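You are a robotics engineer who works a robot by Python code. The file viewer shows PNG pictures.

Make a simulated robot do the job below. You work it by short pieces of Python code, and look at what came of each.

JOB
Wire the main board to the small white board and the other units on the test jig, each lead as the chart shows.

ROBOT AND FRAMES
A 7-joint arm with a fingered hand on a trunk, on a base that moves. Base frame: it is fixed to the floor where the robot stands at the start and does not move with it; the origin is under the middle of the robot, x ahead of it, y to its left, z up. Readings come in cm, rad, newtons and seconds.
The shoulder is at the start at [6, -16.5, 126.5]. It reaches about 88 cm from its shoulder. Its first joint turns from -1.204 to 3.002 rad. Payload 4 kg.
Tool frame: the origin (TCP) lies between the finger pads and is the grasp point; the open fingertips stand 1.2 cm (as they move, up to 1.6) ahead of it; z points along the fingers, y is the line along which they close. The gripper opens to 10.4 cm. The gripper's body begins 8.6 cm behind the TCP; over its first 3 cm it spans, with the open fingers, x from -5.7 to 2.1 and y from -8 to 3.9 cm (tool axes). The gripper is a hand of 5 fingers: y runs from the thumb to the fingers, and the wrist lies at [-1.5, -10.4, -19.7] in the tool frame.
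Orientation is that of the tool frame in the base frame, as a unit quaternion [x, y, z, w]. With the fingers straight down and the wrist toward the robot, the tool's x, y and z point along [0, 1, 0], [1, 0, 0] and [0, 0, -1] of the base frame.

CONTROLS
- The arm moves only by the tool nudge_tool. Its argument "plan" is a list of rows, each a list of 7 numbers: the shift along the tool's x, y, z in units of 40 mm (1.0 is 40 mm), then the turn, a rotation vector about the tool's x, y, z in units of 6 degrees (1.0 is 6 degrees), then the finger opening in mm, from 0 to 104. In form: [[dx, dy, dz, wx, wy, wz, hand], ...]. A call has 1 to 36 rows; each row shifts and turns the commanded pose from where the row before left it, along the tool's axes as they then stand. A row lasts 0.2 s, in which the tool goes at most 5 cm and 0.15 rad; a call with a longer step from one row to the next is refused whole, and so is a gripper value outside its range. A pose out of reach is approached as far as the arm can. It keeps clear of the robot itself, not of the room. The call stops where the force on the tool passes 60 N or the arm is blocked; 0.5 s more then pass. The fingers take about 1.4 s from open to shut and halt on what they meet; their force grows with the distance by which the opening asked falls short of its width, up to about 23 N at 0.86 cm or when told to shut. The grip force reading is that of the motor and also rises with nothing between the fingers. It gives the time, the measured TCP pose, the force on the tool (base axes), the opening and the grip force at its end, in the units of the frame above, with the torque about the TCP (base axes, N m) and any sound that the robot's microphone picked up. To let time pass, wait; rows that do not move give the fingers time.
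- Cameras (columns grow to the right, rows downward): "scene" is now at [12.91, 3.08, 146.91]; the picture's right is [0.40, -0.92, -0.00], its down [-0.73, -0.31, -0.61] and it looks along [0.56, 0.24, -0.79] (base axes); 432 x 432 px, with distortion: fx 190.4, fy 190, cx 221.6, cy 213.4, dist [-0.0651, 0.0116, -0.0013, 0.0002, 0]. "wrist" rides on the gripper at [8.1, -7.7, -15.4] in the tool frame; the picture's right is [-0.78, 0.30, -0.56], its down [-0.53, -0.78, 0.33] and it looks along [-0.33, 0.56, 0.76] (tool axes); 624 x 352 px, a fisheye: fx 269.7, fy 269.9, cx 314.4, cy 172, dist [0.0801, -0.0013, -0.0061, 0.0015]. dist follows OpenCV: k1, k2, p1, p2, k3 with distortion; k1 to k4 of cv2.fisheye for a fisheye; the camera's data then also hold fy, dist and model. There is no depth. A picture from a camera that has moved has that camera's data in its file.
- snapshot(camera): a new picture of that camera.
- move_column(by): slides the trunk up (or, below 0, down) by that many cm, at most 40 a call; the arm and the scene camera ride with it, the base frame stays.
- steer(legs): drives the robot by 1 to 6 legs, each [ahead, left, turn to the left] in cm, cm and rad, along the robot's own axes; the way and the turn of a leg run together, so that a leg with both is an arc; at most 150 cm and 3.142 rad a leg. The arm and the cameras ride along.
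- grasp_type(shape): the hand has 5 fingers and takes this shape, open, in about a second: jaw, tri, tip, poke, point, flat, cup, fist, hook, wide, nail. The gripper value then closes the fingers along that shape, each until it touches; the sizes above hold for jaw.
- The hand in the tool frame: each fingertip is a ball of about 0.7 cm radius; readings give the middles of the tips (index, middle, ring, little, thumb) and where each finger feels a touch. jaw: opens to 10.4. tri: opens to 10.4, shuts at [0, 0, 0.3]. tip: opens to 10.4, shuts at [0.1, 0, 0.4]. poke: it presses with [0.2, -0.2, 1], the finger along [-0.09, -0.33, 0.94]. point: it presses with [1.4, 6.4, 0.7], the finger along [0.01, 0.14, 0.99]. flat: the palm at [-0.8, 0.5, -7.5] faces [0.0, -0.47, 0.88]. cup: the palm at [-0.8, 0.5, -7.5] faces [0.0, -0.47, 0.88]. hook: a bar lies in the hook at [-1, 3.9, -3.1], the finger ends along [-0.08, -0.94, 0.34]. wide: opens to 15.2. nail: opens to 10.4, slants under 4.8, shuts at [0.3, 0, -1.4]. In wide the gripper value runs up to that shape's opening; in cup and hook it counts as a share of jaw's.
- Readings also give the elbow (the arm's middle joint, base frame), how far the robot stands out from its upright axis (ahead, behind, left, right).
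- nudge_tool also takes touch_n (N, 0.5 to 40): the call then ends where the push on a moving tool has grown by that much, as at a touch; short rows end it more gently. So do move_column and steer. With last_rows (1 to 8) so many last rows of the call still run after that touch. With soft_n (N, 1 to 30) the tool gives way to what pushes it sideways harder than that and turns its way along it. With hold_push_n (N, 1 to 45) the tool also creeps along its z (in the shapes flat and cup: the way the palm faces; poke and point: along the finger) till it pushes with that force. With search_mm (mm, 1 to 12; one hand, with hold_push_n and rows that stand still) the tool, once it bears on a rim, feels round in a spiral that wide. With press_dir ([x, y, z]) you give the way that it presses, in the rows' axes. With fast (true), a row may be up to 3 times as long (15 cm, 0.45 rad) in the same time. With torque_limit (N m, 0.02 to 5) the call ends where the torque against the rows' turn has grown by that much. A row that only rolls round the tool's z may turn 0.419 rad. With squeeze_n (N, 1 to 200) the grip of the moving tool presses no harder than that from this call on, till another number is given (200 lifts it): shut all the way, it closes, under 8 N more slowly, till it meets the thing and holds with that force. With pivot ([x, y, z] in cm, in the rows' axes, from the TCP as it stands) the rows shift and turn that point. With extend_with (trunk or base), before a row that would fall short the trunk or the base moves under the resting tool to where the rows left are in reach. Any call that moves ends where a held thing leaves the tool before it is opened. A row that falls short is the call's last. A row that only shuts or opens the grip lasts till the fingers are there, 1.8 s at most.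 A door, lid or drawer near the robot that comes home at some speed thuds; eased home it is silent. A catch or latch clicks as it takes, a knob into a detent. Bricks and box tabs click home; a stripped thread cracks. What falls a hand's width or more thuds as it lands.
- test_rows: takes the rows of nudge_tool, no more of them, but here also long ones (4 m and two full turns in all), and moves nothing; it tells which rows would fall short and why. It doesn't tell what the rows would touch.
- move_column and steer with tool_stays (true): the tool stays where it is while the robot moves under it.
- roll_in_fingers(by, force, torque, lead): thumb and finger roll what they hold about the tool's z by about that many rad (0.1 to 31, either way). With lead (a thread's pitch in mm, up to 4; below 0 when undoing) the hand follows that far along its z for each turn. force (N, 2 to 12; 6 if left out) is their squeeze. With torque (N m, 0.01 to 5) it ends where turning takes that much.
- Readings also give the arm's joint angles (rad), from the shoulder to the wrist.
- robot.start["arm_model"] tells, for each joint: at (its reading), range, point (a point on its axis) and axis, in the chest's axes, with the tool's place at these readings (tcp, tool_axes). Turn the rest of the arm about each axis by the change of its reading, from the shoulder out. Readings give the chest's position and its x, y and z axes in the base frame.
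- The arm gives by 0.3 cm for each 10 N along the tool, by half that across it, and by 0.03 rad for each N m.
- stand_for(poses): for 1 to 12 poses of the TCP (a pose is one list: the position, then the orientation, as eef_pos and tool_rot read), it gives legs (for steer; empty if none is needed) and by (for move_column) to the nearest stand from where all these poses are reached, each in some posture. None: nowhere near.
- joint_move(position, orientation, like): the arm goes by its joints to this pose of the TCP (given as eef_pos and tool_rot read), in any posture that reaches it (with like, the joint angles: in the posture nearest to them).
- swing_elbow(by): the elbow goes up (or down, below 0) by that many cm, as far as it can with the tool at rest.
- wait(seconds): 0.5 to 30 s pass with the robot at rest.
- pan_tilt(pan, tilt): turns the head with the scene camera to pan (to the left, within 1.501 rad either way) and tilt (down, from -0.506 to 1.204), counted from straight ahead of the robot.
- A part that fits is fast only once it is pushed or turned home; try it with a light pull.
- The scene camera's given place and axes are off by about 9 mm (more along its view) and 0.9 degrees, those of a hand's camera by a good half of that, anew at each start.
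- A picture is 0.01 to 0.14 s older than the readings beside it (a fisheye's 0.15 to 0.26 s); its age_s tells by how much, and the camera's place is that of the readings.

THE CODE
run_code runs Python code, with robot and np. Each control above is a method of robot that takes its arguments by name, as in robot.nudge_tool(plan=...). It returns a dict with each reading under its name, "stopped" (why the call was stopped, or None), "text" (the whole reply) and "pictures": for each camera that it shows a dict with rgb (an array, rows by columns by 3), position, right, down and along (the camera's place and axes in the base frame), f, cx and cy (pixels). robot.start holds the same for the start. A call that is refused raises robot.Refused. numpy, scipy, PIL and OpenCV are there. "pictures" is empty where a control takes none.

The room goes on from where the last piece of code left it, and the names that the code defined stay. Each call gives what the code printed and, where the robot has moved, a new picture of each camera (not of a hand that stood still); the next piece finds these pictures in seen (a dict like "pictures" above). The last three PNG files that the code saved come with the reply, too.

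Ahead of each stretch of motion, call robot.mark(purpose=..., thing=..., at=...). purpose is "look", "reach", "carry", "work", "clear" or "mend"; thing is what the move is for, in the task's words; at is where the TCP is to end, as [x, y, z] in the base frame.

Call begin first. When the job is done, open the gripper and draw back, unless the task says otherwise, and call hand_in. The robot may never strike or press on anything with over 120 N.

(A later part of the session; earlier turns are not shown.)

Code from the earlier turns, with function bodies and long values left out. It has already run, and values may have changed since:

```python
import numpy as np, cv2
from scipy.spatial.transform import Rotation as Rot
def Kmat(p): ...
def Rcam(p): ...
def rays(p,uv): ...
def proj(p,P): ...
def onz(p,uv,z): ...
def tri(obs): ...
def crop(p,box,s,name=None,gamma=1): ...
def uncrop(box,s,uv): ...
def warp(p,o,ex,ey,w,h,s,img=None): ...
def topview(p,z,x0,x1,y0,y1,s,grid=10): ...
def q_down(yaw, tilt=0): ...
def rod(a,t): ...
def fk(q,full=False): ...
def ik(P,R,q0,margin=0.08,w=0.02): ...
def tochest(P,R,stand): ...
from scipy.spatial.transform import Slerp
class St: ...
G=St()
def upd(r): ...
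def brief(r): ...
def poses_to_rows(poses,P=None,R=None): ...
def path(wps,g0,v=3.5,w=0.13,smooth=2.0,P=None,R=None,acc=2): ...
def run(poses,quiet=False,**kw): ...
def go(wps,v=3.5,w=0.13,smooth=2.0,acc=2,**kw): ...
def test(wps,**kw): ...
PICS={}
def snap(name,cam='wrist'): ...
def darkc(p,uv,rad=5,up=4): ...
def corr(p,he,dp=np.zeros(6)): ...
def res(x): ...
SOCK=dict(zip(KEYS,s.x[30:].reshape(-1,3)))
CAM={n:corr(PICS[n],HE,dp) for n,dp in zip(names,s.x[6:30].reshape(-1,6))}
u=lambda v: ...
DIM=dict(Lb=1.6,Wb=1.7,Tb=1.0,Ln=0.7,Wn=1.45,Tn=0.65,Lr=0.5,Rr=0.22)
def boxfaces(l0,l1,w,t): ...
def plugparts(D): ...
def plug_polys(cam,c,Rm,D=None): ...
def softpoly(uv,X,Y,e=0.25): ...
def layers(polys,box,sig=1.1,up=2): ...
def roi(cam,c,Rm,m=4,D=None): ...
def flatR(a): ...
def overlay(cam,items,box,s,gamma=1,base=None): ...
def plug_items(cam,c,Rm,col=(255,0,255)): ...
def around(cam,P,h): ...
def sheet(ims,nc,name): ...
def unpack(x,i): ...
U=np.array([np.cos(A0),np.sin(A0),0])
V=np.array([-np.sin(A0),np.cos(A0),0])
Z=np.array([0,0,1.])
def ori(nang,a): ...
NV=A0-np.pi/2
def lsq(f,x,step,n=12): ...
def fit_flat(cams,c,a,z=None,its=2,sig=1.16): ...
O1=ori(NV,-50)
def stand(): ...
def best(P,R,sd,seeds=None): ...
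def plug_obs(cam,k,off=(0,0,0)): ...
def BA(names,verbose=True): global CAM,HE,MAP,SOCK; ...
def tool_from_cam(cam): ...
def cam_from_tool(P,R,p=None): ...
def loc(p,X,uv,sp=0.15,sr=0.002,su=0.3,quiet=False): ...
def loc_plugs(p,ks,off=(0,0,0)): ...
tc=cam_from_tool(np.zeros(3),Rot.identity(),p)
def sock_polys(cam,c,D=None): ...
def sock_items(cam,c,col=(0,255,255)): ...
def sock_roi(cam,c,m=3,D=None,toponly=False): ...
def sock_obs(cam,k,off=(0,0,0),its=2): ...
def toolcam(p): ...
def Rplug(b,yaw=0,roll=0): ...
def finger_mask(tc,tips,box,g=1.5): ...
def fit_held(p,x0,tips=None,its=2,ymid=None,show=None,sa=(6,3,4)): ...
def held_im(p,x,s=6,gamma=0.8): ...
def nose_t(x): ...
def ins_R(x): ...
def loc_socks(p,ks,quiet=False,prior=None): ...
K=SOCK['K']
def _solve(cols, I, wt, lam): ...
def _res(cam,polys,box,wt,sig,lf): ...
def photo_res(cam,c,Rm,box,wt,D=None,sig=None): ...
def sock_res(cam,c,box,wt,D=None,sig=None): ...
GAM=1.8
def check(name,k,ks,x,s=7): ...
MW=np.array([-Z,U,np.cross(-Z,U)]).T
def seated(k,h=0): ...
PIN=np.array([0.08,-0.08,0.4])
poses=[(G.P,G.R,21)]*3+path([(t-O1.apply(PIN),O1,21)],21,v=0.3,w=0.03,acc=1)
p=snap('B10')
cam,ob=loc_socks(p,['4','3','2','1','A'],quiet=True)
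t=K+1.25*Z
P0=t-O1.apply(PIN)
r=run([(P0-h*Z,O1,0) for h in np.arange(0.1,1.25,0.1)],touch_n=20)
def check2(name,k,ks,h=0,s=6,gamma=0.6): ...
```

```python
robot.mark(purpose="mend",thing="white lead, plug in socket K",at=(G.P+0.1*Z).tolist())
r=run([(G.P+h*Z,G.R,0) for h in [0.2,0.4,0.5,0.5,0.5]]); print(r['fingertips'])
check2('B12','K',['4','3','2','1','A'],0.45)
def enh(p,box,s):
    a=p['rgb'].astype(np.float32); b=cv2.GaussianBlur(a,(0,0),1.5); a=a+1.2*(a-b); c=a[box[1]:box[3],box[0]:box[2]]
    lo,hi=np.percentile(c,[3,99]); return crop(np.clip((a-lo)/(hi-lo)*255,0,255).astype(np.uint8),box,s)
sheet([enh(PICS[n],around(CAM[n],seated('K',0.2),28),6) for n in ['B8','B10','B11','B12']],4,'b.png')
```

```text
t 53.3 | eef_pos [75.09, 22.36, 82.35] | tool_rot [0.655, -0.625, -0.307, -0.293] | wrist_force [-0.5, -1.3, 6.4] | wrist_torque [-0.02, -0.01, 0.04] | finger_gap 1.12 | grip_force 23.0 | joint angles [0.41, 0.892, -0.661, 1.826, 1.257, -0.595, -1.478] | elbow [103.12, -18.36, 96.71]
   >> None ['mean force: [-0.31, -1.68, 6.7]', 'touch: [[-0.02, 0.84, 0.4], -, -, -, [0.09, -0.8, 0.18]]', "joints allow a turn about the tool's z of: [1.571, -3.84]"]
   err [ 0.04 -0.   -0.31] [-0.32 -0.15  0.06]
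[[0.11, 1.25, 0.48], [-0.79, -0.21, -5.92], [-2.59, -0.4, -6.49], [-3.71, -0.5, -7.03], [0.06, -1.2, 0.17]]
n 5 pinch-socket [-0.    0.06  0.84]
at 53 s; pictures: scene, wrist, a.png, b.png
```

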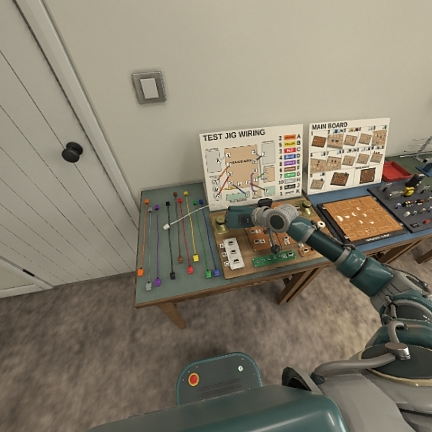

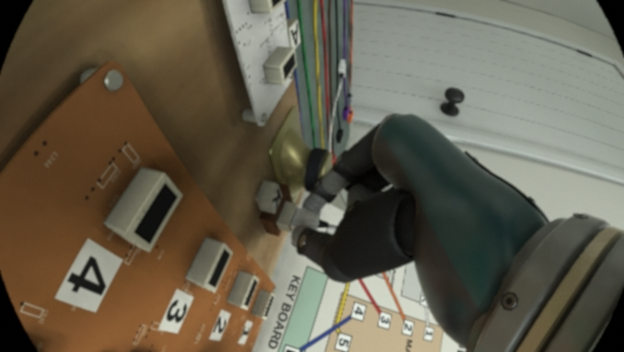

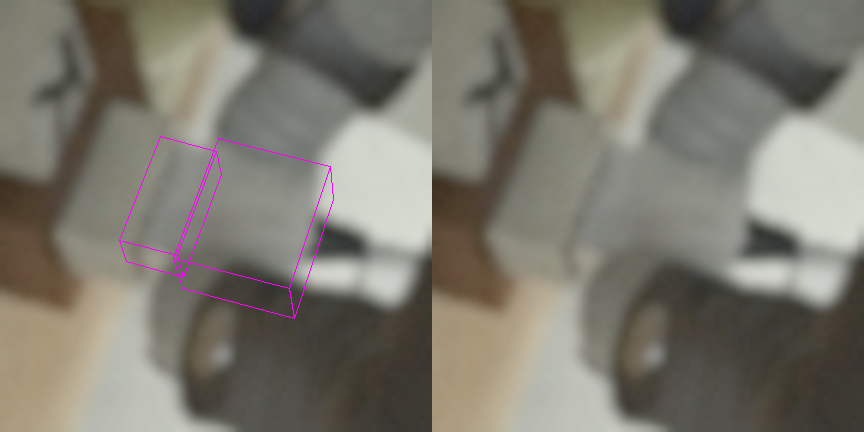

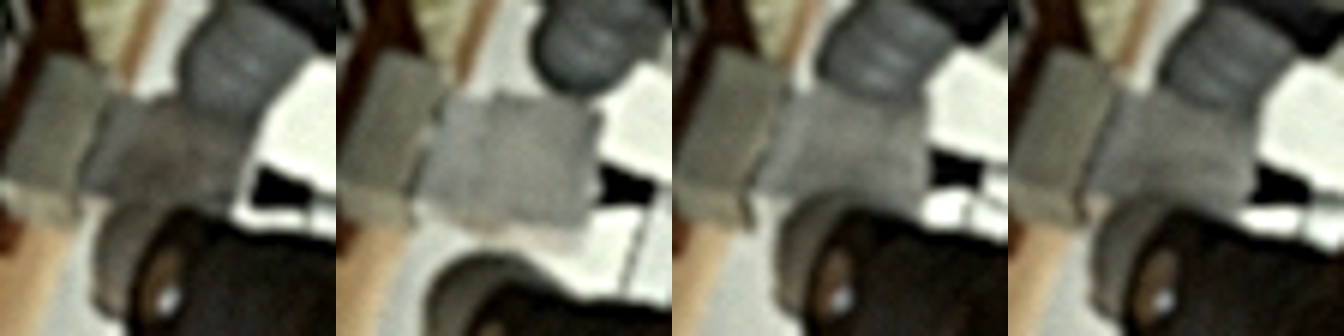

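```python
O15=ori(NV,-15); PIN=np.array([0.05,-0.05,0.4])
def tp(pt,R,g): return (np.array(pt)-R.apply(PIN),R,g)
robot.mark(purpose="mend",thing="white lead, plug in socket K",at=(K+2.8*Z).tolist())
G.P=G.P-0.15*Z
r=run([(G.P+0.1*Z,G.R,21)]*3,quiet=True); G.g=21
G.P,G.R=tool_from_cam(CAM['B12']); G.P=G.P-0.05*Z
r=go([tp(K+2.4*Z-0.1*U,ori(NV,-42),21),tp(K+2.9*Z-0.15*U,O15,10)],v=0.7,w=0.09,smooth=1.5); print(r['fingertips'])
check2('B13','K',['4','3','2','1','A','B','5'],0.45)
```

```text
t 56.9 | eef_pos [74.88, 22.43, 84.15] | tool_rot [0.718, -0.685, -0.089, -0.087] | wrist_force [-0.6, 0.4, -0.6] | wrist_torque [-0.04, 0.03, 0.01] | finger_gap 1.0 | grip_force 0.0 | joint angles [0.803, 0.744, -0.761, 1.527, 1.499, -1.262, -1.222] | elbow [99.16, -9.1, 99.63]
   >> None ["joints allow a turn about the tool's z of: [3.491, -2.269]"]
   err [-0.14 -0.13 -0.3 ] [-0.69 -0.2  -0.02]
[[0.04, 1.1, 0.37], [-0.88, -0.47, -4.76], [-2.49, -0.64, -5.49], [-3.62, -0.82, -6.2], [-0.01, -1.23, 0.38]]
n 6 pinch-socket [-0.26 -0.18  2.64]
at 57 s; pictures: scene, wrist, a.png
```

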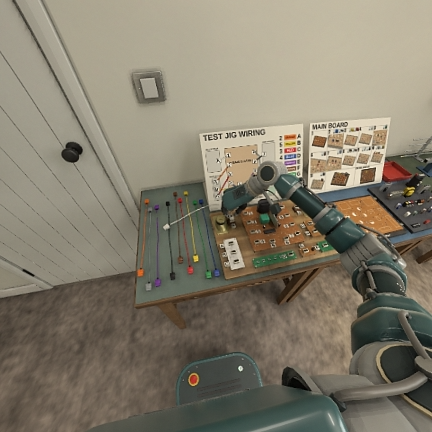

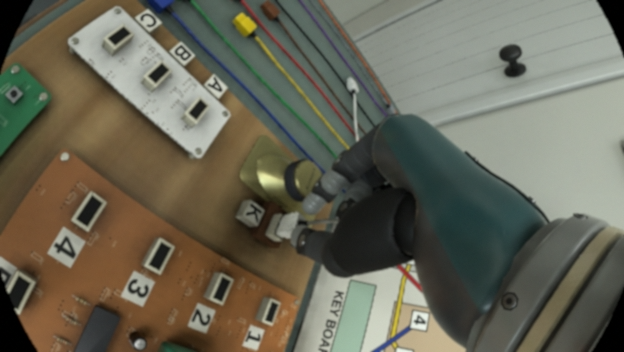

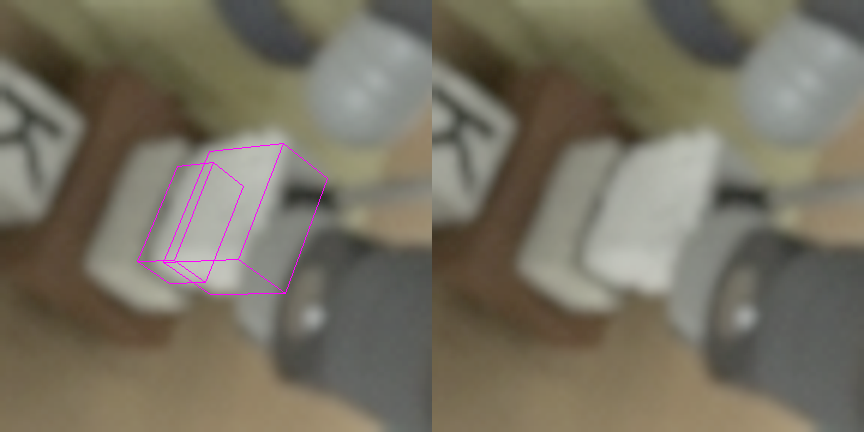

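```python
robot.mark(purpose="work",thing="white lead, push plug home in socket K",at=(K+2.3*Z).tolist())
r=run([tp(K+2.7*Z-0.08*U,O15,10)]*2+[tp(K+2.7*Z-0.08*U,O15,0)],squeeze_n=10); print(r['fingertips'])
def down(n,step,tn,g=0,**kw):
    d=G.R.inv().apply([0,0,-step])/4
    r=upd(robot.nudge_tool(plan=[list(map(float,d))+[0,0,0,g]]*n,touch_n=tn,**kw)); brief(r); print(r['fingertips']); return r
r=down(10,0.1,10)
check2('B14','K',['4','3','2','1','A','B','5'],0.0)
```

```text
t 58.3 | eef_pos [74.98, 22.59, 84.29] | tool_rot [0.718, -0.683, -0.097, -0.091] | wrist_force [-1.1, -0.3, 1.1] | wrist_torque [-0.04, -0.01, -0.05] | finger_gap 0.02 | grip_force 5.6 | joint angles [0.796, 0.749, -0.752, 1.532, 1.499, -1.248, -1.234] | elbow [99.82, -9.31, 99.53]
   >> None ['mean force: [0.02, -0.04, 0.43]', "joints allow a turn about the tool's z of: [3.491, -2.269]"]
   err [-0.11  0.03  0.04] [0.28 0.12 0.18]
[[0.36, 0.72, 0.48], [-0.88, -0.47, -4.76], [-2.49, -0.64, -5.49], [-3.62, -0.82, -6.2], [0.02, -0.53, 0.39]]
t 60.9 | eef_pos [75.06, 22.52, 83.93] | tool_rot [0.718, -0.683, -0.097, -0.092] | wrist_force [0.6, -1.6, 2.7] | wrist_torque [0.0, -0.02, -0.02] | finger_gap 0.02 | grip_force 9.8 | joint angles [0.791, 0.747, -0.754, 1.529, 1.496, -1.243, -1.239] | elbow [99.49, -9.4, 99.17]
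   >> stopped in row 10: the force on the tool changed by as much as was asked; the commanded pose now lies on the row's line, as far along as the tool got ["joints allow a turn about the tool's z of: [3.491, -2.269]", "stopped in row 10: the force on the tool changed by as much as was asked; the commanded pose now lies on the row's line, as far along as the tool got"]
[[0.15, 0.26, 0.26], [-0.82, -0.17, -5.88], [-2.5, -0.6, -6.54], [-3.7, -0.67, -7.02], [-0.28, -0.32, 0.32]]
n 6 pinch-socket [-0.12  0.03  2.41]
at 61 s; pictures: scene, wrist, a.png
```

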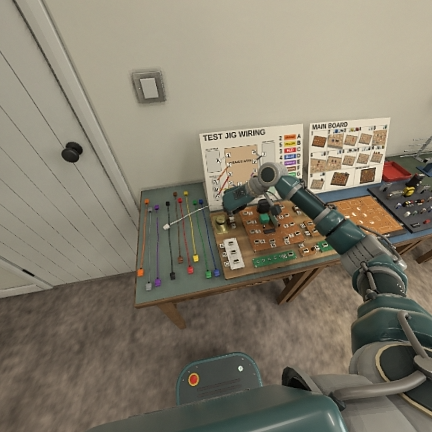

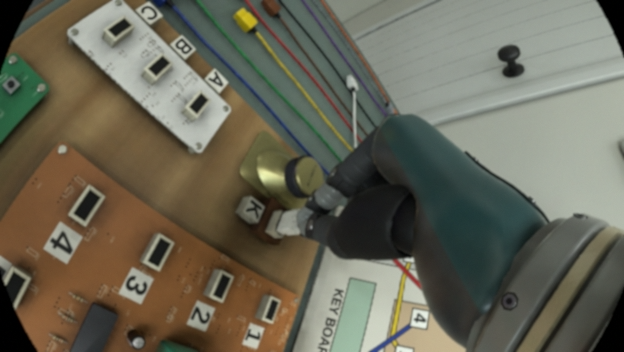

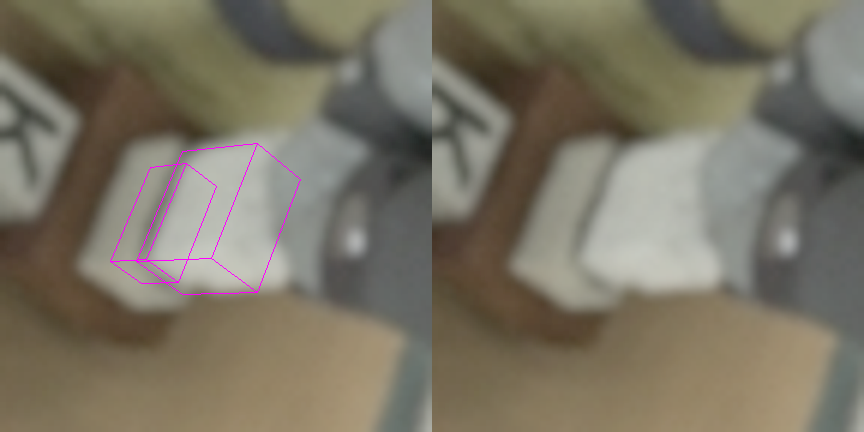

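```python
r=down(14,0.1,20)
check2('B15','K',['4','3','2','1','A','B','5'],0.0)
```

```text
t 64.2 | eef_pos [75.01, 22.56, 84.08] | tool_rot [0.718, -0.683, -0.098, -0.092] | wrist_force [1.2, -1.5, 3.3] | wrist_torque [-0.04, 0.04, 0.02] | finger_gap 0.02 | grip_force 9.7 | joint angles [0.789, 0.745, -0.75, 1.525, 1.496, -1.244, -1.243] | elbow [99.43, -9.51, 98.98]
   >> stopped in row 14: the force on the tool changed by as much as was asked; the commanded pose now lies on the row's line, as far along as the tool got ["joints allow a turn about the tool's z of: [3.491, -2.269]", "stopped in row 14: the force on the tool changed by as much as was asked; the commanded pose now lies on the row's line, as far along as the tool got"]
[[0.4, 0.03, 0.26], [-0.82, -0.17, -5.88], [-2.5, -0.6, -6.54], [-3.7, -0.67, -7.02], [-0.22, -0.04, 0.26]]
n 6 pinch-socket [-0.11  0.05  2.42]
at 64 s; pictures: scene, wrist, a.png
```

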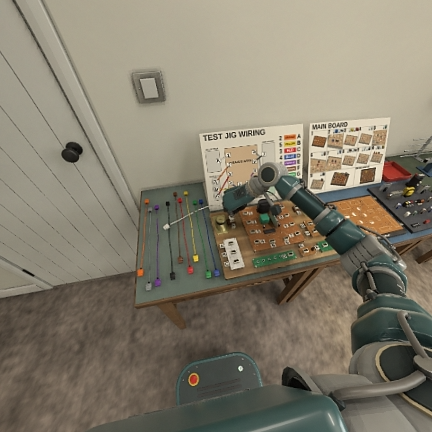

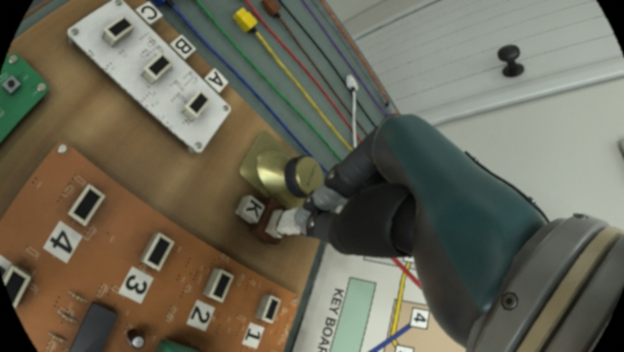

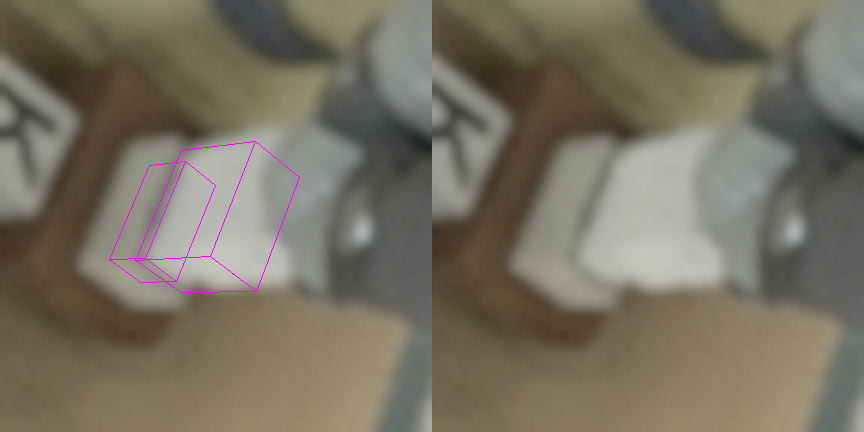

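```python
def rows_base(ds,g=0,R=None):
    R=R or G.R
    return [list(map(float,R.inv().apply(d)/4))+[0,0,0,g] for d in ds]
dn=G.R.inv().apply([0,0,-1.]).tolist()
r=upd(robot.nudge_tool(plan=rows_base([0.06*U]*6+[0*U]*3),hold_push_n=7,press_dir=dn)); brief(r); print(r['fingertips'])
check2('B16','K',['4','3','2','1','A','B','5'],0.0)
```

```text
t 68.4 | eef_pos [75.12, 22.58, 83.96] | tool_rot [0.718, -0.683, -0.099, -0.09] | wrist_force [-4.6, -6.1, 6.7] | wrist_torque [-0.03, 0.06, 0.01] | finger_gap 0.02 | grip_force 10.2 | joint angles [0.784, 0.749, -0.745, 1.52, 1.504, -1.246, -1.253] | elbow [99.43, -9.38, 99.6]
   >> None ['mean force: [-3.91, -5.73, 7.29]', 'touch: [[0.01, 0.18, 0.64], -, -, -, -]', "joints allow a turn about the tool's z of: [3.491, -2.269]"]
[[0.17, -0.01, 0.31], [-0.88, -0.21, -5.91], [-2.5, -0.6, -6.54], [-3.7, -0.67, -7.02], [-0.41, 0.05, 0.22]]
n 6 pinch-socket [ 0.1  -0.11  2.38]
at 69 s; pictures: scene, wrist, a.png
```

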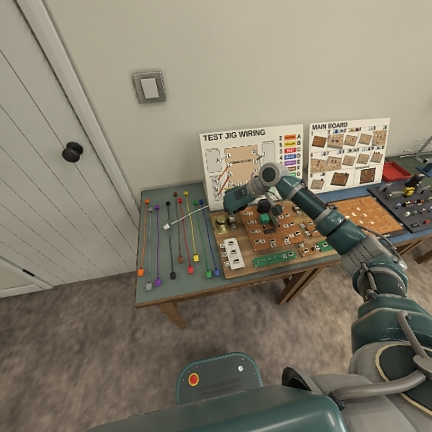

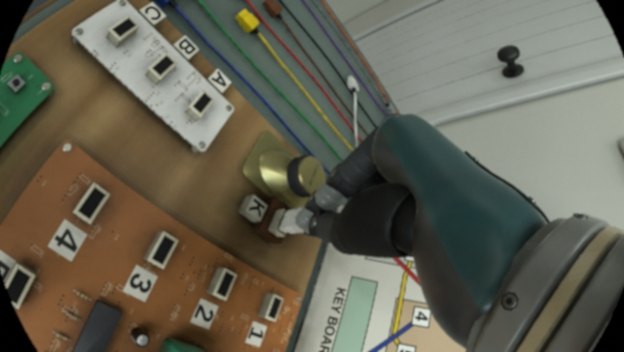

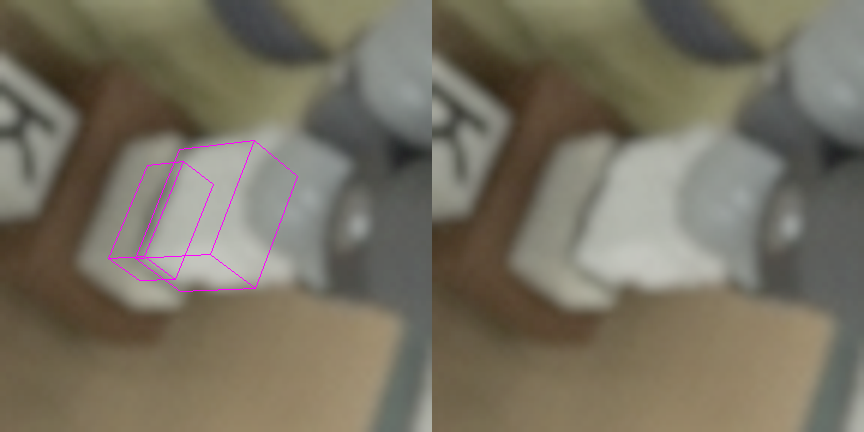

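```python
robot.mark(purpose="mend",thing="white lead, plug in socket K",at=(K+3*Z).tolist())
r=upd(robot.nudge_tool(plan=rows_base([0.4*Z-0.2*U,0.2*Z],g=0)+rows_base([0*Z]*3,g=24))); G.g=24; brief(r)
p=snap('B17'); cam,ob=loc_socks(p,['4','3','2','1','A','B','5'],quiet=True); G.P,G.R=tool_from_cam(cam); CAM['B17']=cam
print(G.P+G.R.apply(PIN)-K)
def avg_snap(p,n=5):
    a=np.mean([p['rgb']]+[robot.snapshot(camera='wrist')['pictures']['wrist']['rgb'] for i in range(n)],0); return a
def deconv(a,sig=1.1,it=25):
    a=(a/255.)**GAM+1e-3; e=a.copy()
    for i in range(it): e=e*cv2.GaussianBlur(a/cv2.GaussianBlur(e,(0,0),sig),(0,0),sig)
    return (np.clip(e,0,1)**(1/GAM)*255).astype(np.uint8)
a=avg_snap(p); d=deconv(a); box=around(cam,seated('K'),28)
sheet([overlay(cam,sock_items(cam,K)+plug_items(cam,seated('K',0.43),MW),box,10,0.7,base=d),crop(d,box,10,gamma=0.7)],2,'a.png')
```

```text
t 70.8 | eef_pos [75.21, 22.7, 84.29] | tool_rot [0.718, -0.683, -0.098, -0.092] | wrist_force [0.2, 0.2, -0.5] | wrist_torque [-0.05, 0.01, -0.02] | finger_gap 2.46 | grip_force 0.1 | joint angles [0.792, 0.75, -0.745, 1.531, 1.499, -1.251, -1.239] | elbow [99.31, -9.36, 99.07]
   >> None ['mean force: [-0.36, -0.17, -0.14]', "joints allow a turn about the tool's z of: [3.491, -2.269]"]
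[0.11 0.07 2.77]
at 71 s; pictures: scene, wrist, a.png
```

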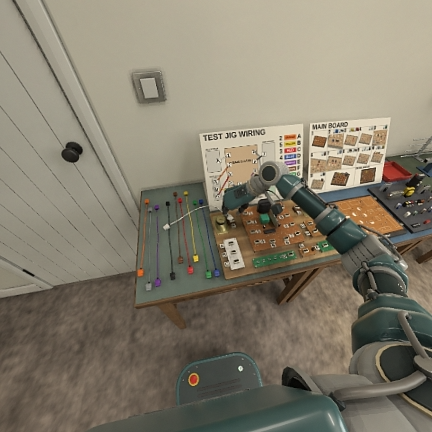

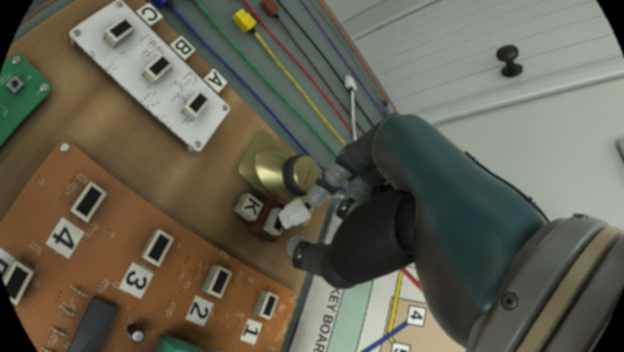

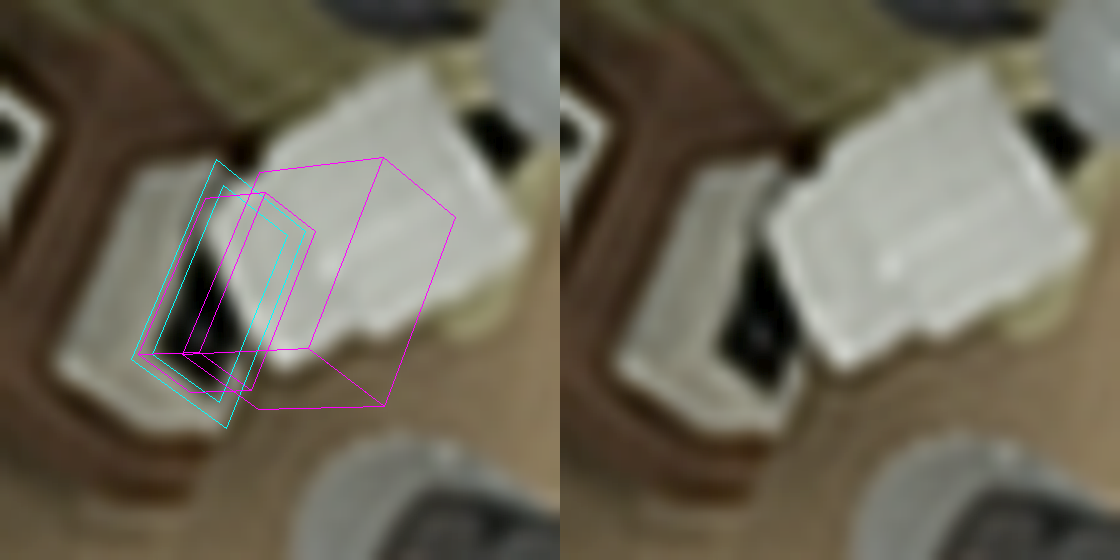

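```python
def pv(l,w,t,part):
    D=DIM
    if part=='n': return np.array([D['Lb']/2+(D['Ln'] if l>0 else 0),w*D['Wn']/2,t*D['Tn']/2])
    if part=='b': return np.array([l*D['Lb']/2,w*D['Wb']/2,t*D['Tb']/2])
    return np.array([-D['Lb']/2-l,0,0])
print(MW[:,2])
def sil_fit(cam,mask,box,c0,R0,wt=None,prior=None):
    def f(x):
        L=layers([q for q in plug_polys(cam,c0+x[:3],rod(Z,x[5])@rod(V,x[4])@rod(U,x[3])@R0)],box,0.8)
        m=1-L[0]-L.get(1,0); r=((m-mask)*(1 if wt is None else wt)).ravel()*4
        return np.r_[r,prior(c0+x[:3],rod(Z,x[5])@rod(V,x[4])@rod(U,x[3])@R0) if prior else []]
    x,e=lsq(f,np.zeros(6),[.005]*3+[.005]*3,25)
    return c0+x[:3],rod(Z,x[5])@rod(V,x[4])@rod(U,x[3])@R0,e
poly=(np.array([(768,228),(790,182),(812,172),(822,150),(975,58),(990,70),(1092,238),(1085,250),(935,342),(912,330),(845,373),(830,362)])-[560,0]+.5)/10-.5
M8=np.zeros((56*8,56*8),np.uint8); cv2.fillPoly(M8,[np.round((poly+.5)*8-.5).astype(np.int32)],255)
mask=cv2.GaussianBlur(cv2.resize(M8/255.,(56,56),interpolation=cv2.INTER_AREA),(0,0),0.8)
ims=[]
for tw in [0,0.4,-0.4]:
    R0=rod(Z,tw)@rod(V,-0.6)@MW; c0=K-0.6*U+1.3*Z
    c1,R1,e=sil_fit(cam,mask,box,c0,R0,prior=lambda c,R:[((c+R@pv(1,-1,0,'n'))[2]-(K[2]-0.0))/0.1])
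    print(c1-K,'l',R1[:,0],'w',R1[:,1],'corner',c1+R1@pv(1,-1,0,'n')-K,round(e,3))
    ims.append(overlay(cam,plug_items(cam,c1,R1),box,7,0.7,base=d))
sheet(ims,3,'a.png')
crop(d,(270,150,390,260),7,'b.png',0.6)
tips=G.P+G.R.apply(np.array(r['fingertips'])); print(tips-K)
```

```text
[ 0.05 -1.    0.  ]
[-0.86  0.1   1.43] l [ 0.72 -0.22 -0.66] w [0.69 0.13 0.71] corner [-0.35 -0.3   0.02] 0.119
[-0.95  0.26  1.26] l [ 0.68 -0.2  -0.71] w [0.59 0.72 0.37] corner [-0.42 -0.51  0.02] 0.138
[-0.85  0.09  1.44] l [ 0.72 -0.22 -0.66] w [0.69 0.12 0.71] corner [-0.34 -0.31  0.03] 0.119
[[-1.92  0.    2.84]
 [ 0.48 -0.49  7.93]
 [ 0.72  0.95  9.19]
 [ 0.79  1.9  10.17]
 [ 2.09  0.21  2.91]]
at 71 s; pictures: a.png, b.png
```

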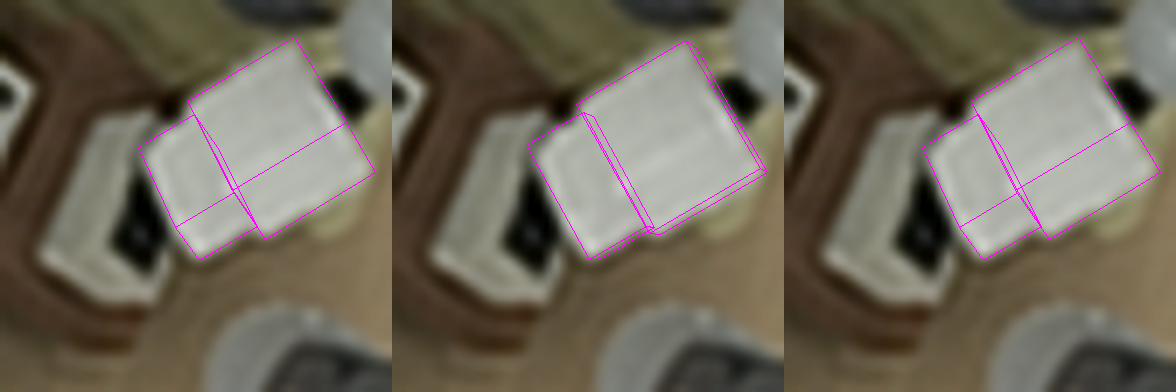

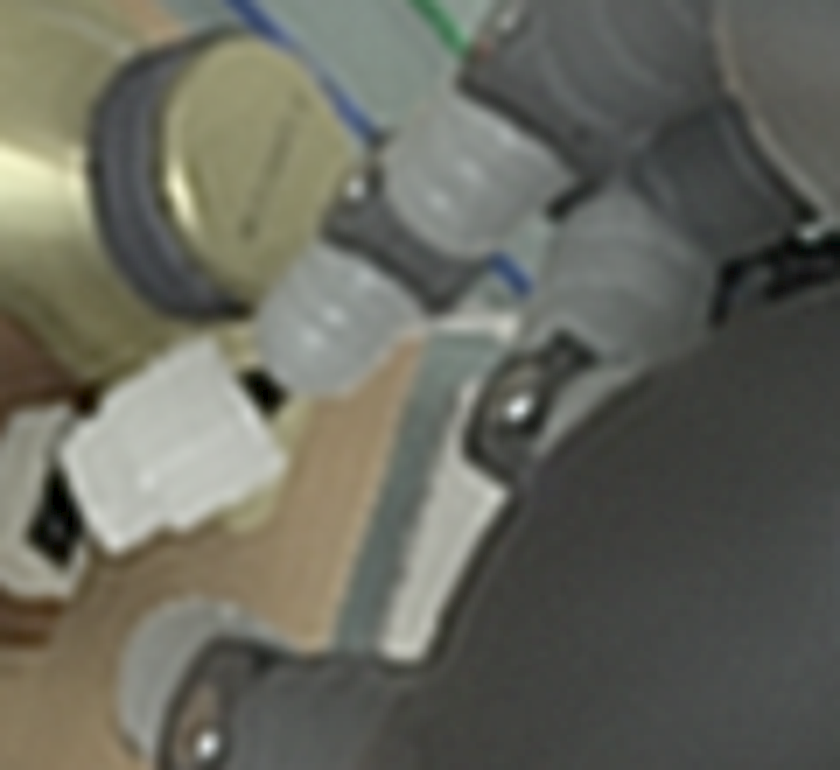

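```python
robot.mark(purpose="mend",thing="white lead, plug at socket K",at=(G.P+[0.5,-2,3]).tolist())
r=go([(G.P+[0.2,-0.6,0.6],G.R,24),(G.P+[0.8,-2,3],G.R,24)],v=0.6,smooth=1)
p=snap('B18'); cam,ob=loc_socks(p,['4','3','2','1','A','B','5'],quiet=True); G.P,G.R=tool_from_cam(cam); CAM['B18']=cam
d=deconv(avg_snap(p,3)); box=around(cam,seated('K')-U,40)
sheet([overlay(cam,sock_items(cam,K)+plug_items(cam,c1,R1),box,7,0.7,base=d),crop(d,box,7,gamma=0.7)],2,'a.png')
```

```text
t 72.9 | eef_pos [76.16, 20.68, 87.37] | tool_rot [0.718, -0.683, -0.097, -0.093] | wrist_force [-0.2, -0.2, -0.4] | wrist_torque [0.05, -0.06, 0.0] | finger_gap 2.45 | grip_force 0.0 | joint angles [0.787, 0.819, -0.714, 1.641, 1.529, -1.285, -1.175] | elbow [101.33, -10.44, 100.35]
   >> None ["joints allow a turn about the tool's z of: [3.316, -2.443]"]
   err [0.08 0.05 0.05] [-0.   -0.05  0.07]
at 73 s; pictures: scene, wrist, a.png
```

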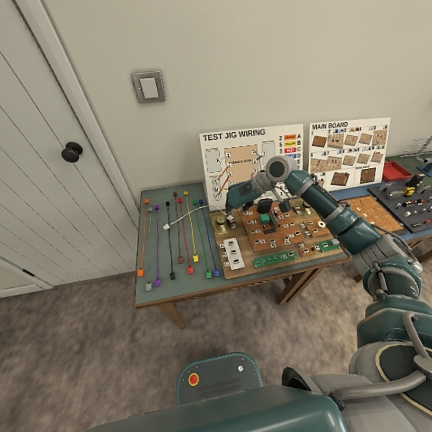

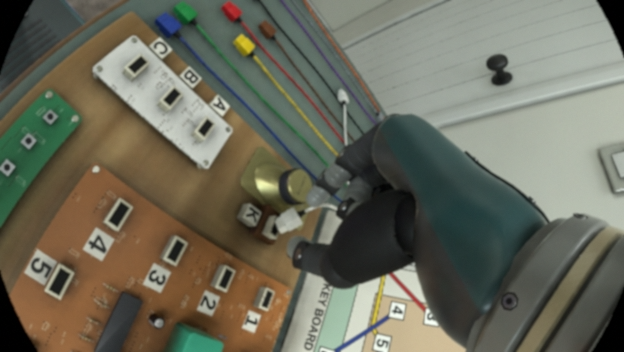

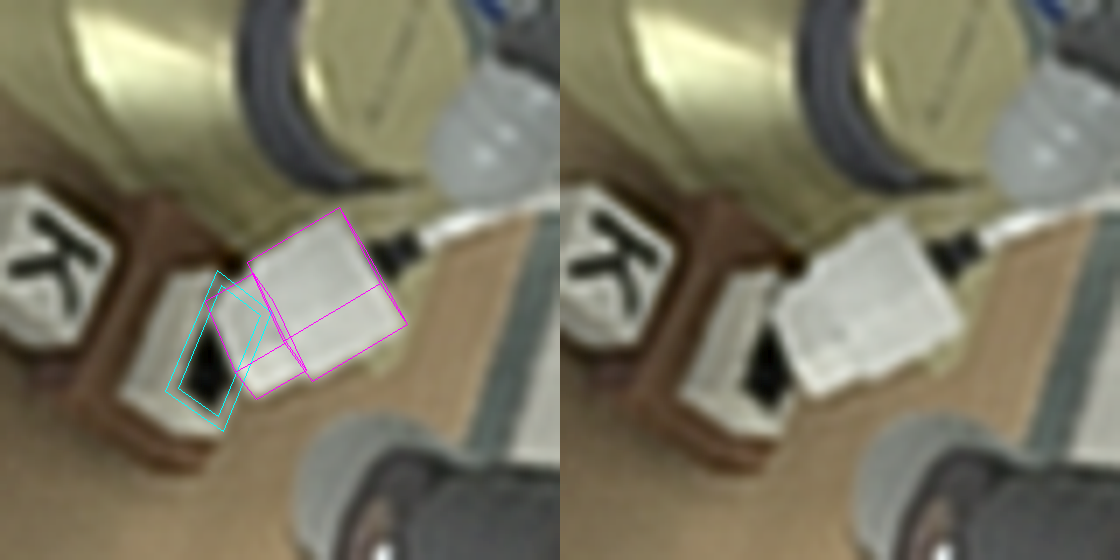

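```python
def polymask(pts,s,n):
    poly=(np.array(pts,float)+.5)/s-.5
    M8=np.zeros((n*8,n*8),np.uint8); cv2.fillPoly(M8,[np.round((poly+.5)*8-.5).astype(np.int32)],255)
    return cv2.GaussianBlur(cv2.resize(M8/255.,(n,n),interpolation=cv2.INTER_AREA),(0,0),0.8)
m18=polymask(np.array([(772,318),(785,292),(805,280),(812,265),(893,215),(905,228),(966,320),(960,332),(875,380),(858,372),(815,398),(805,392)])-[560,0],7,80)
b18=box; b17=around(CAM['B17'],seated('K'),28)
def f(x):
    c=c1+x[:3]; R=Rot.from_rotvec(x[3:]).as_matrix()@R1; out=[]
    for cm,m,b in [(CAM['B17'],mask,b17),(CAM['B18'],m18,b18)]:
        L=layers(plug_polys(cm,c,R),b,0.8); out.append(((1-L[0]-L.get(1,0))-m).ravel()*4)
    return np.concatenate(out+[[((c+R@pv(1,-1,0,'n'))[2]-K[2]+0.1)/0.1]])
x,e=lsq(f,np.zeros(6),[.005]*6,25); c2=c1+x[:3]; R2=Rot.from_rotvec(x[3:]).as_matrix()@R1
print(c2-K,R2.T,c2+R2@pv(1,-1,0,'n')-K,e)
# tool: y along the thickness (away from the robot), z = l turned by b toward the camera side
def ori_broad(Rm,b,sgn):
    y=sgn*Rm[:,2]; l=Rm[:,0]; x0=np.cross(y,l); b=np.radians(b)
    z=np.cos(b)*l+np.sin(b)*x0; return Rot.from_matrix(np.array([np.cross(y,z),y,z]).T)
RB=ori_broad(R2,14,-1); print(RB.as_matrix().T, RB.inv().apply(R2[:,0]))
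RBI=ori_broad(MW,14,-1); print(RBI.as_matrix().T)
zb=RB.apply([0,0,1.])
wps=[tp(c2+[0.5,-1,7],Slerp([0,1],Rot.concatenate([G.R,RB]))(0.5),24),tp(c2-4*zb+Z,RB,18),tp(c2,RB,18),tp(K+2*Z,RBI,0)]
print(test(wps))
```

```text
[-0.86  0.13  1.4 ] [[ 0.73 -0.25 -0.64]
 [ 0.67  0.1   0.73]
 [-0.11 -0.96  0.24]] [-0.31 -0.29 -0.  ] 0.10590703276404609
[[-0.83 -0.04 -0.56]
 [ 0.11  0.96 -0.24]
 [ 0.55 -0.26 -0.8 ]] [-0.24  0.    0.97]
[[-0.97 -0.05  0.24]
 [-0.05  1.    0.  ]
 [-0.24 -0.01 -0.97]]
every row is in reach
fingertips at the last pose, as now bent (base frame): [[75.2, 24.5, 83.1], [77.3, 22.3, 87.9], [79.2, 22.1, 88.4], [80.4, 22.1, 88.7], [75.4, 20.6, 83.2]]
at 73 s; pictures: scene, wrist
```

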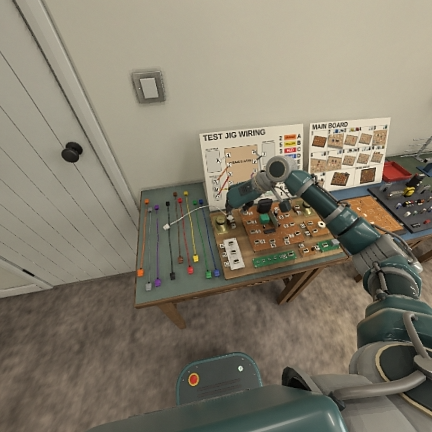

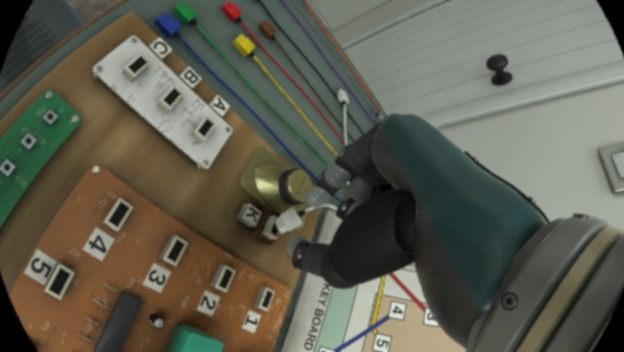

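```python
w2=R2[:,1]
robot.mark(purpose="mend",thing="white lead, grip the plug at socket K anew",at=(c2+2*w2).tolist())
r=go([tp(c2+[2.5,-1,6.5],Slerp([0,1],Rot.concatenate([G.R,RB]))(0.6),22),tp(c2+3.5*w2+Z,RB,18),tp(c2+1.8*w2,RB,18)],v=1.5,w=0.13,smooth=1.5)
print(r['fingertips'])
p=snap('B19'); cam,ob=loc_socks(p,['4','3','2','1','A','B','C']); G.P,G.R=tool_from_cam(cam); CAM['B19']=cam
print(R2.T@(G.P+G.R.apply(PIN)-c2))
d=deconv(avg_snap(p,3)); box=around(cam,c2,40)
sheet([overlay(cam,sock_items(cam,K)+plug_items(cam,c2,R2),box,7,0.7,base=d),crop(d,box,7,gamma=0.7)],2,'a.png')
```

```text
t 76.8 | eef_pos [75.43, 23.02, 84.29] | tool_rot [0.02, 0.947, -0.136, 0.291] | wrist_force [0.5, -0.6, -0.6] | wrist_torque [-0.02, 0.0, -0.02] | finger_gap 1.81 | grip_force 0.0 | joint angles [0.937, 0.389, -1.025, 1.522, 0.276, -1.909, 0.572] | elbow [88.69, -2.22, 98.29]
   >> None ["joints allow a turn about the tool's z of: [0.349, -2.094]"]
   err [ 0.03 -0.08  0.09] [-0.25 -0.06 -0.21]
[[0.02, 1.63, 0.38], [-0.77, -0.39, -4.72], [-2.48, -0.7, -5.56], [-3.65, -0.82, -6.25], [0.09, -1.79, 0.33]]
loc n 4 d [0.3  0.02 0.01] [ 0.04 -0.04 -0.05] rms px 1.46
   {'3': [0.0, -0.0], '2': [-3.3, 2.4], '1': [0.5, -0.1], 'A': [0.1, -0.2]}
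[0.13 2.05 0.06]
at 77 s; pictures: scene, wrist, a.png
```

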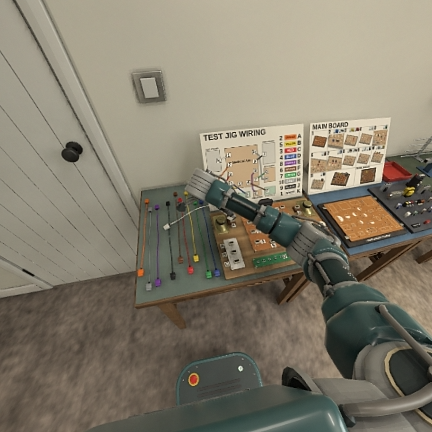

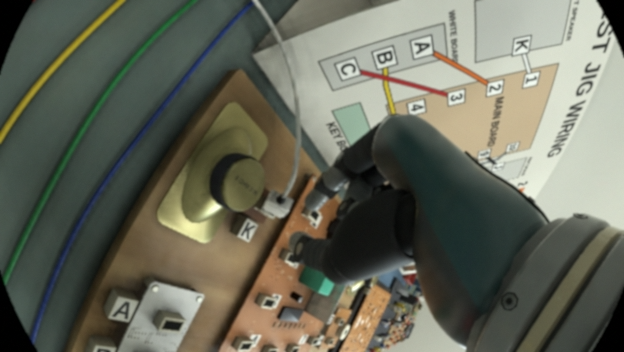

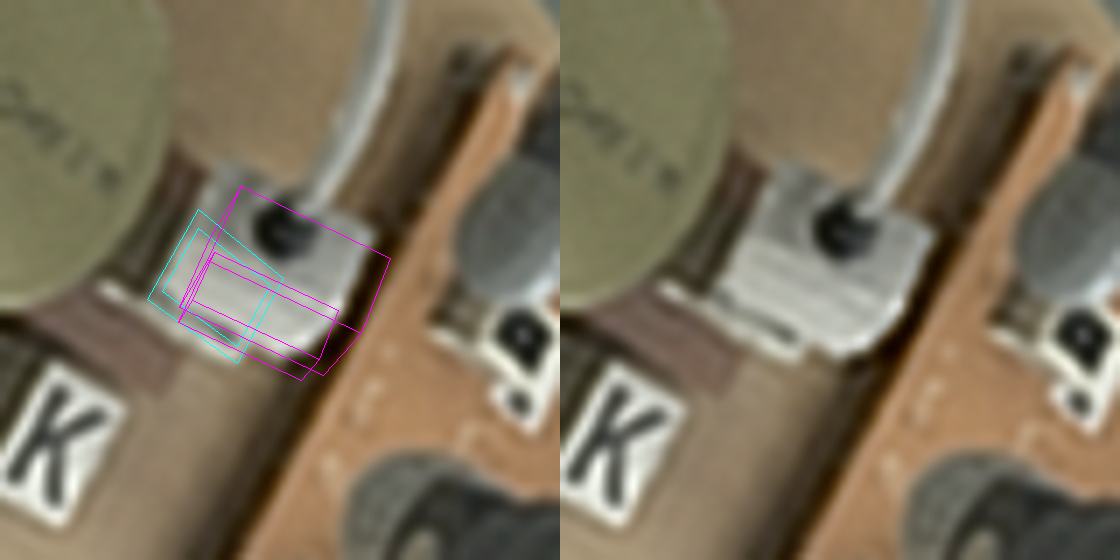

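```python
ob.pop('2',None); cam=loc(p,[SOCK[k] for k in ob],list(ob.values())); CAM['B19']=cam; G.P,G.R=tool_from_cam(cam); b19=box
m19=polymask(np.array([(778,165),(935,232),(915,300),(885,330),(845,358),(722,295),(722,275),(750,232)])-[560,0],7,80)
def f(x):
    c=c2+x[:3]; R=Rot.from_rotvec(x[3:]).as_matrix()@R2; out=[]
    for cm,m,b in [(CAM['B17'],mask,b17),(CAM['B18'],m18,b18),(cam,m19,b19)]:
        L=layers([q for q in plug_polys(cm,c,R) if q[0]!=1],b,0.8); out.append(((1-L[0])-m).ravel()*4)
    return np.concatenate(out)
x,e=lsq(f,np.zeros(6),[.005]*6,25); c3=c2+x[:3]; R3=Rot.from_rotvec(x[3:]).as_matrix()@R2
print(c3-K,R3.T,c3+R3@pv(1,-1,0,'n')-K,e)
RB=ori_broad(R3,14,-1)
r=go([tp(c3+0.9*R3[:,1]-0.1*R3[:,0],RB,18),tp(c3-0.1*R3[:,0],RB,18)],v=0.6,smooth=1)
p=snap('B20'); cam=cam_from_tool(*tp(c3-0.1*R3[:,0],RB,0)[:2],p)
d=deconv(p['rgb'].astype(float),it=8); box=around(cam,c3,40)
sheet([overlay(cam,plug_items(cam,c3,R3),box,6,0.7,base=d),crop(d,box,6,gamma=0.7)],2,'a.png')
```

```text
loc n 3 d [0.26 0.04 0.05] [ 0.06 -0.05 -0.06] rms px 0.14
[-0.98  0.29  1.2 ] [[ 0.72 -0.24 -0.65]
 [ 0.69  0.13  0.71]
 [-0.09 -0.96  0.26]] [-0.46 -0.14 -0.21] 0.10542784987441473
t 78.3 | eef_pos [73.77, 23.16, 82.67] | tool_rot [0.004, 0.95, -0.139, 0.281] | wrist_force [0.6, -0.2, 0.0] | wrist_torque [0.02, 0.02, 0.02] | finger_gap 1.81 | grip_force 0.0 | joint angles [0.92, 0.358, -1.03, 1.491, 0.278, -1.873, 0.572] | elbow [87.71, -2.61, 97.57]
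   >> None ["joints allow a turn about the tool's z of: [1.571, -2.094]"]
   err [-0.23  0.07 -0.08] [-0.06 -0.1   0.04]
at 78 s; pictures: scene, wrist, a.png
```

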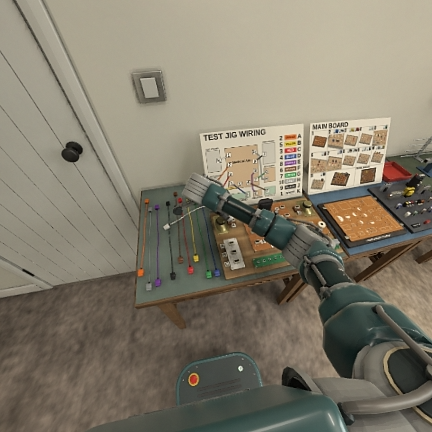

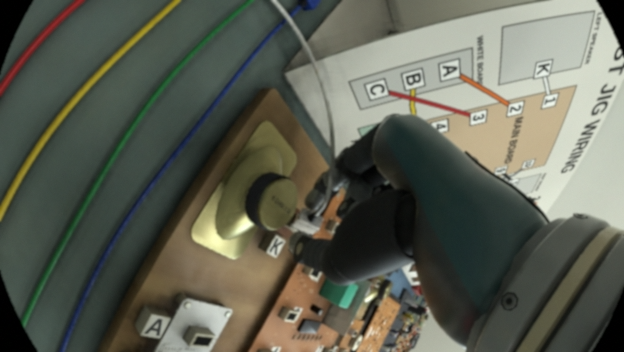

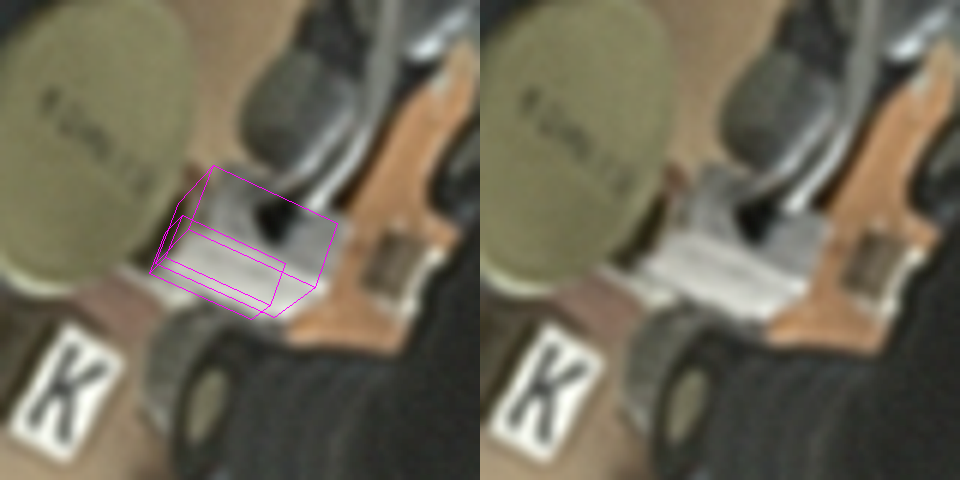

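```python
Pc,Rc_,_=tp(c3-0.1*R3[:,0],RB,0); G.P,G.R=Pc,Rc_
r=run([(Pc,RB,0)],squeeze_n=200); print(r['fingertips']); G.P,G.R=Pc,RB
pB=snap('B21')
ct=RB.inv().apply(c3-Pc); Rt=RB.inv().as_matrix()@R3; print(ct,Rt.T)
def place(ct,Rt,c,Rm,g=0):
    R=Rot.from_matrix(Rm@Rt.T); return (c-R.apply(ct),R,g)
robot.mark(purpose="mend",thing="white lead, plug into socket K",at=(K+2*Z).tolist())
r=go([place(ct,Rt,c3+[0.1,0,0.8],R3),place(ct,Rt,seated('K',1.2),MW)],v=0.6,w=0.1,smooth=1.5); print(r['fingertips'])
p=snap('B22'); cam,ob=loc_socks(p,['A','B','C','4','3']); G.P,G.R=tool_from_cam(cam); CAM['B22']=cam
print(G.P+G.R.apply(ct)-seated('K',1.2))
tc=toolcam(p); box=(268,182,338,252)
d=deconv(avg_snap(p,3))
sheet([overlay(tc,plug_items(tc,ct,Rt),box,6,0.7,base=pB['rgb']),overlay(cam,plug_items(tc,ct,Rt)+sock_items(cam,K),box,6,0.7,base=d),crop(d,box,6,gamma=0.7)],3,'a.png')
```

```text
t 79.8 | eef_pos [73.78, 23.13, 82.7] | tool_rot [0.004, 0.95, -0.139, 0.281] | wrist_force [-0.4, -0.1, -0.3] | wrist_torque [0.02, 0.04, 0.01] | finger_gap 0.0 | grip_force 23.5 | joint angles [0.918, 0.358, -1.03, 1.492, 0.278, -1.873, 0.572] | elbow [87.46, -2.59, 97.41]
   >> None ['mean force: [-0.14, 0.38, 0.17]', 'touch: [[0.05, 0.41, 0.4], -, -, -, [-0.24, -0.51, 0.33]]', "joints allow a turn about the tool's z of: [1.571, -2.094]"]
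   err [-0.22  0.04 -0.05] [-0.06 -0.1   0.04]
[[0.19, 0.83, 0.53], [-0.81, -0.41, -5.34], [-2.57, -0.61, -6.09], [-3.58, -0.86, -6.72], [-0.29, -1.05, 0.27]]
[ 0.03 -0.05  0.5 ] [[-0.24  0.    0.97]
 [-0.97  0.   -0.24]
 [-0.   -1.   -0.  ]]
t 82.6 | eef_pos [75.1, 22.7, 83.4] | tool_rot [-0.022, 0.992, -0.005, -0.12] | wrist_force [0.2, -0.5, -0.1] | wrist_torque [-0.04, 0.04, -0.04] | finger_gap 0.0 | grip_force 22.4 | joint angles [0.52, 0.677, -0.536, 1.812, 0.686, -1.223, 0.649] | elbow [97.78, -13.8, 93.76]
   >> None ['touch: [[-0.04, 0.45, 0.46], -, -, -, [-0.31, -0.49, 0.27]]', "joints allow a turn about the tool's z of: [1.222, -3.316]"]
   err [-0.26  0.02 -0.11] [-0.26 -0.21 -0.12]
[[0.2, 0.64, 0.49], [-0.8, -0.17, -5.85], [-2.44, -0.5, -6.5], [-3.74, -0.67, -6.99], [-0.52, -0.93, 0.2]]
Traceback (most recent call last):
  File "code44", line 10, in <module>
    p=snap('B22'); cam,ob=loc_socks(p,['A','B','C','4','3']); G.P,G.R=tool_from_cam(cam); CAM['B22']=cam
                          ~~~~~~~~~^^^^^^^^^^^^^^^^^^^^^^^^^
  File "code26", line 20, in loc_socks
    cam=loc(p,[SOCK[k] for k in ob],list(ob.values()),quiet=quiet or it==0)
  File "code19", line 4, in loc
    s=least_squares(lambda d:np.r_[((proj(corr(p,HE,d),X)-uv)/su).ravel(),d[:3]/sp,d[3:]/sr],np.zeros(6),loss='soft_l1')
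  File "code19", line 4, in <lambda>
    s=least_squares(lambda d:np.r_[((proj(corr(p,HE,d),X)-uv)/su).ravel(),d[:3]/sp,d[3:]/sr],np.zeros(6),loss='soft_l1')
                                     ~~~~~~~~~~~~~~~~~~~~^~~
ValueError: operands could not be broadcast together with shapes (0,2) (0,)
at 83 s; pictures: scene, wrist
```

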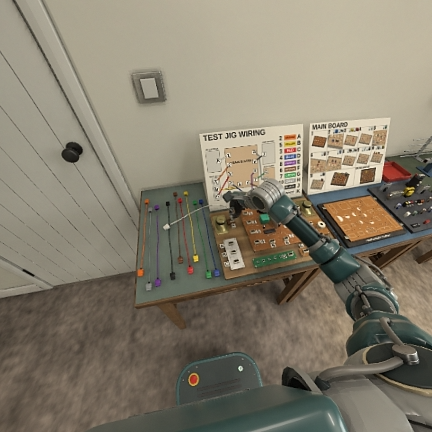

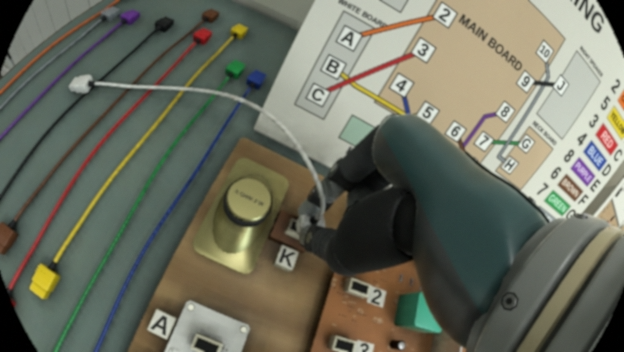

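```python
p=PICS['B22']; tc=toolcam(p); box=(270,185,340,255)
Pc,Rc_,_=place(ct,Rt,seated('K',1.2),MW); cam=cam_from_tool(Pc,Rc_,p)
d=deconv(avg_snap(p,5))
sheet([overlay(tc,plug_items(tc,ct,Rt),box,7,0.7,base=deconv(pB['rgb'].astype(float),it=8)),overlay(cam,plug_items(tc,ct,Rt)+sock_items(cam,K),box,7,0.6,base=d),crop(d,box,7,gamma=0.6)],3,'a.png')
for k in ['A','2','3']: print(k,proj(cam,SOCK[k]),sock_obs(cam,k))
```

```text
A [[203.15 344.81]] (array([205.99, 345.93]), np.float64(4.342175822693017))
2 [[357.05 287.13]] (array([359.36, 287.05]), np.float64(5.7969041752457535))
3 [[341.47 345.15]] (array([344.15, 344.97]), np.float64(8.077714040824182))
at 83 s; pictures: a.png
```

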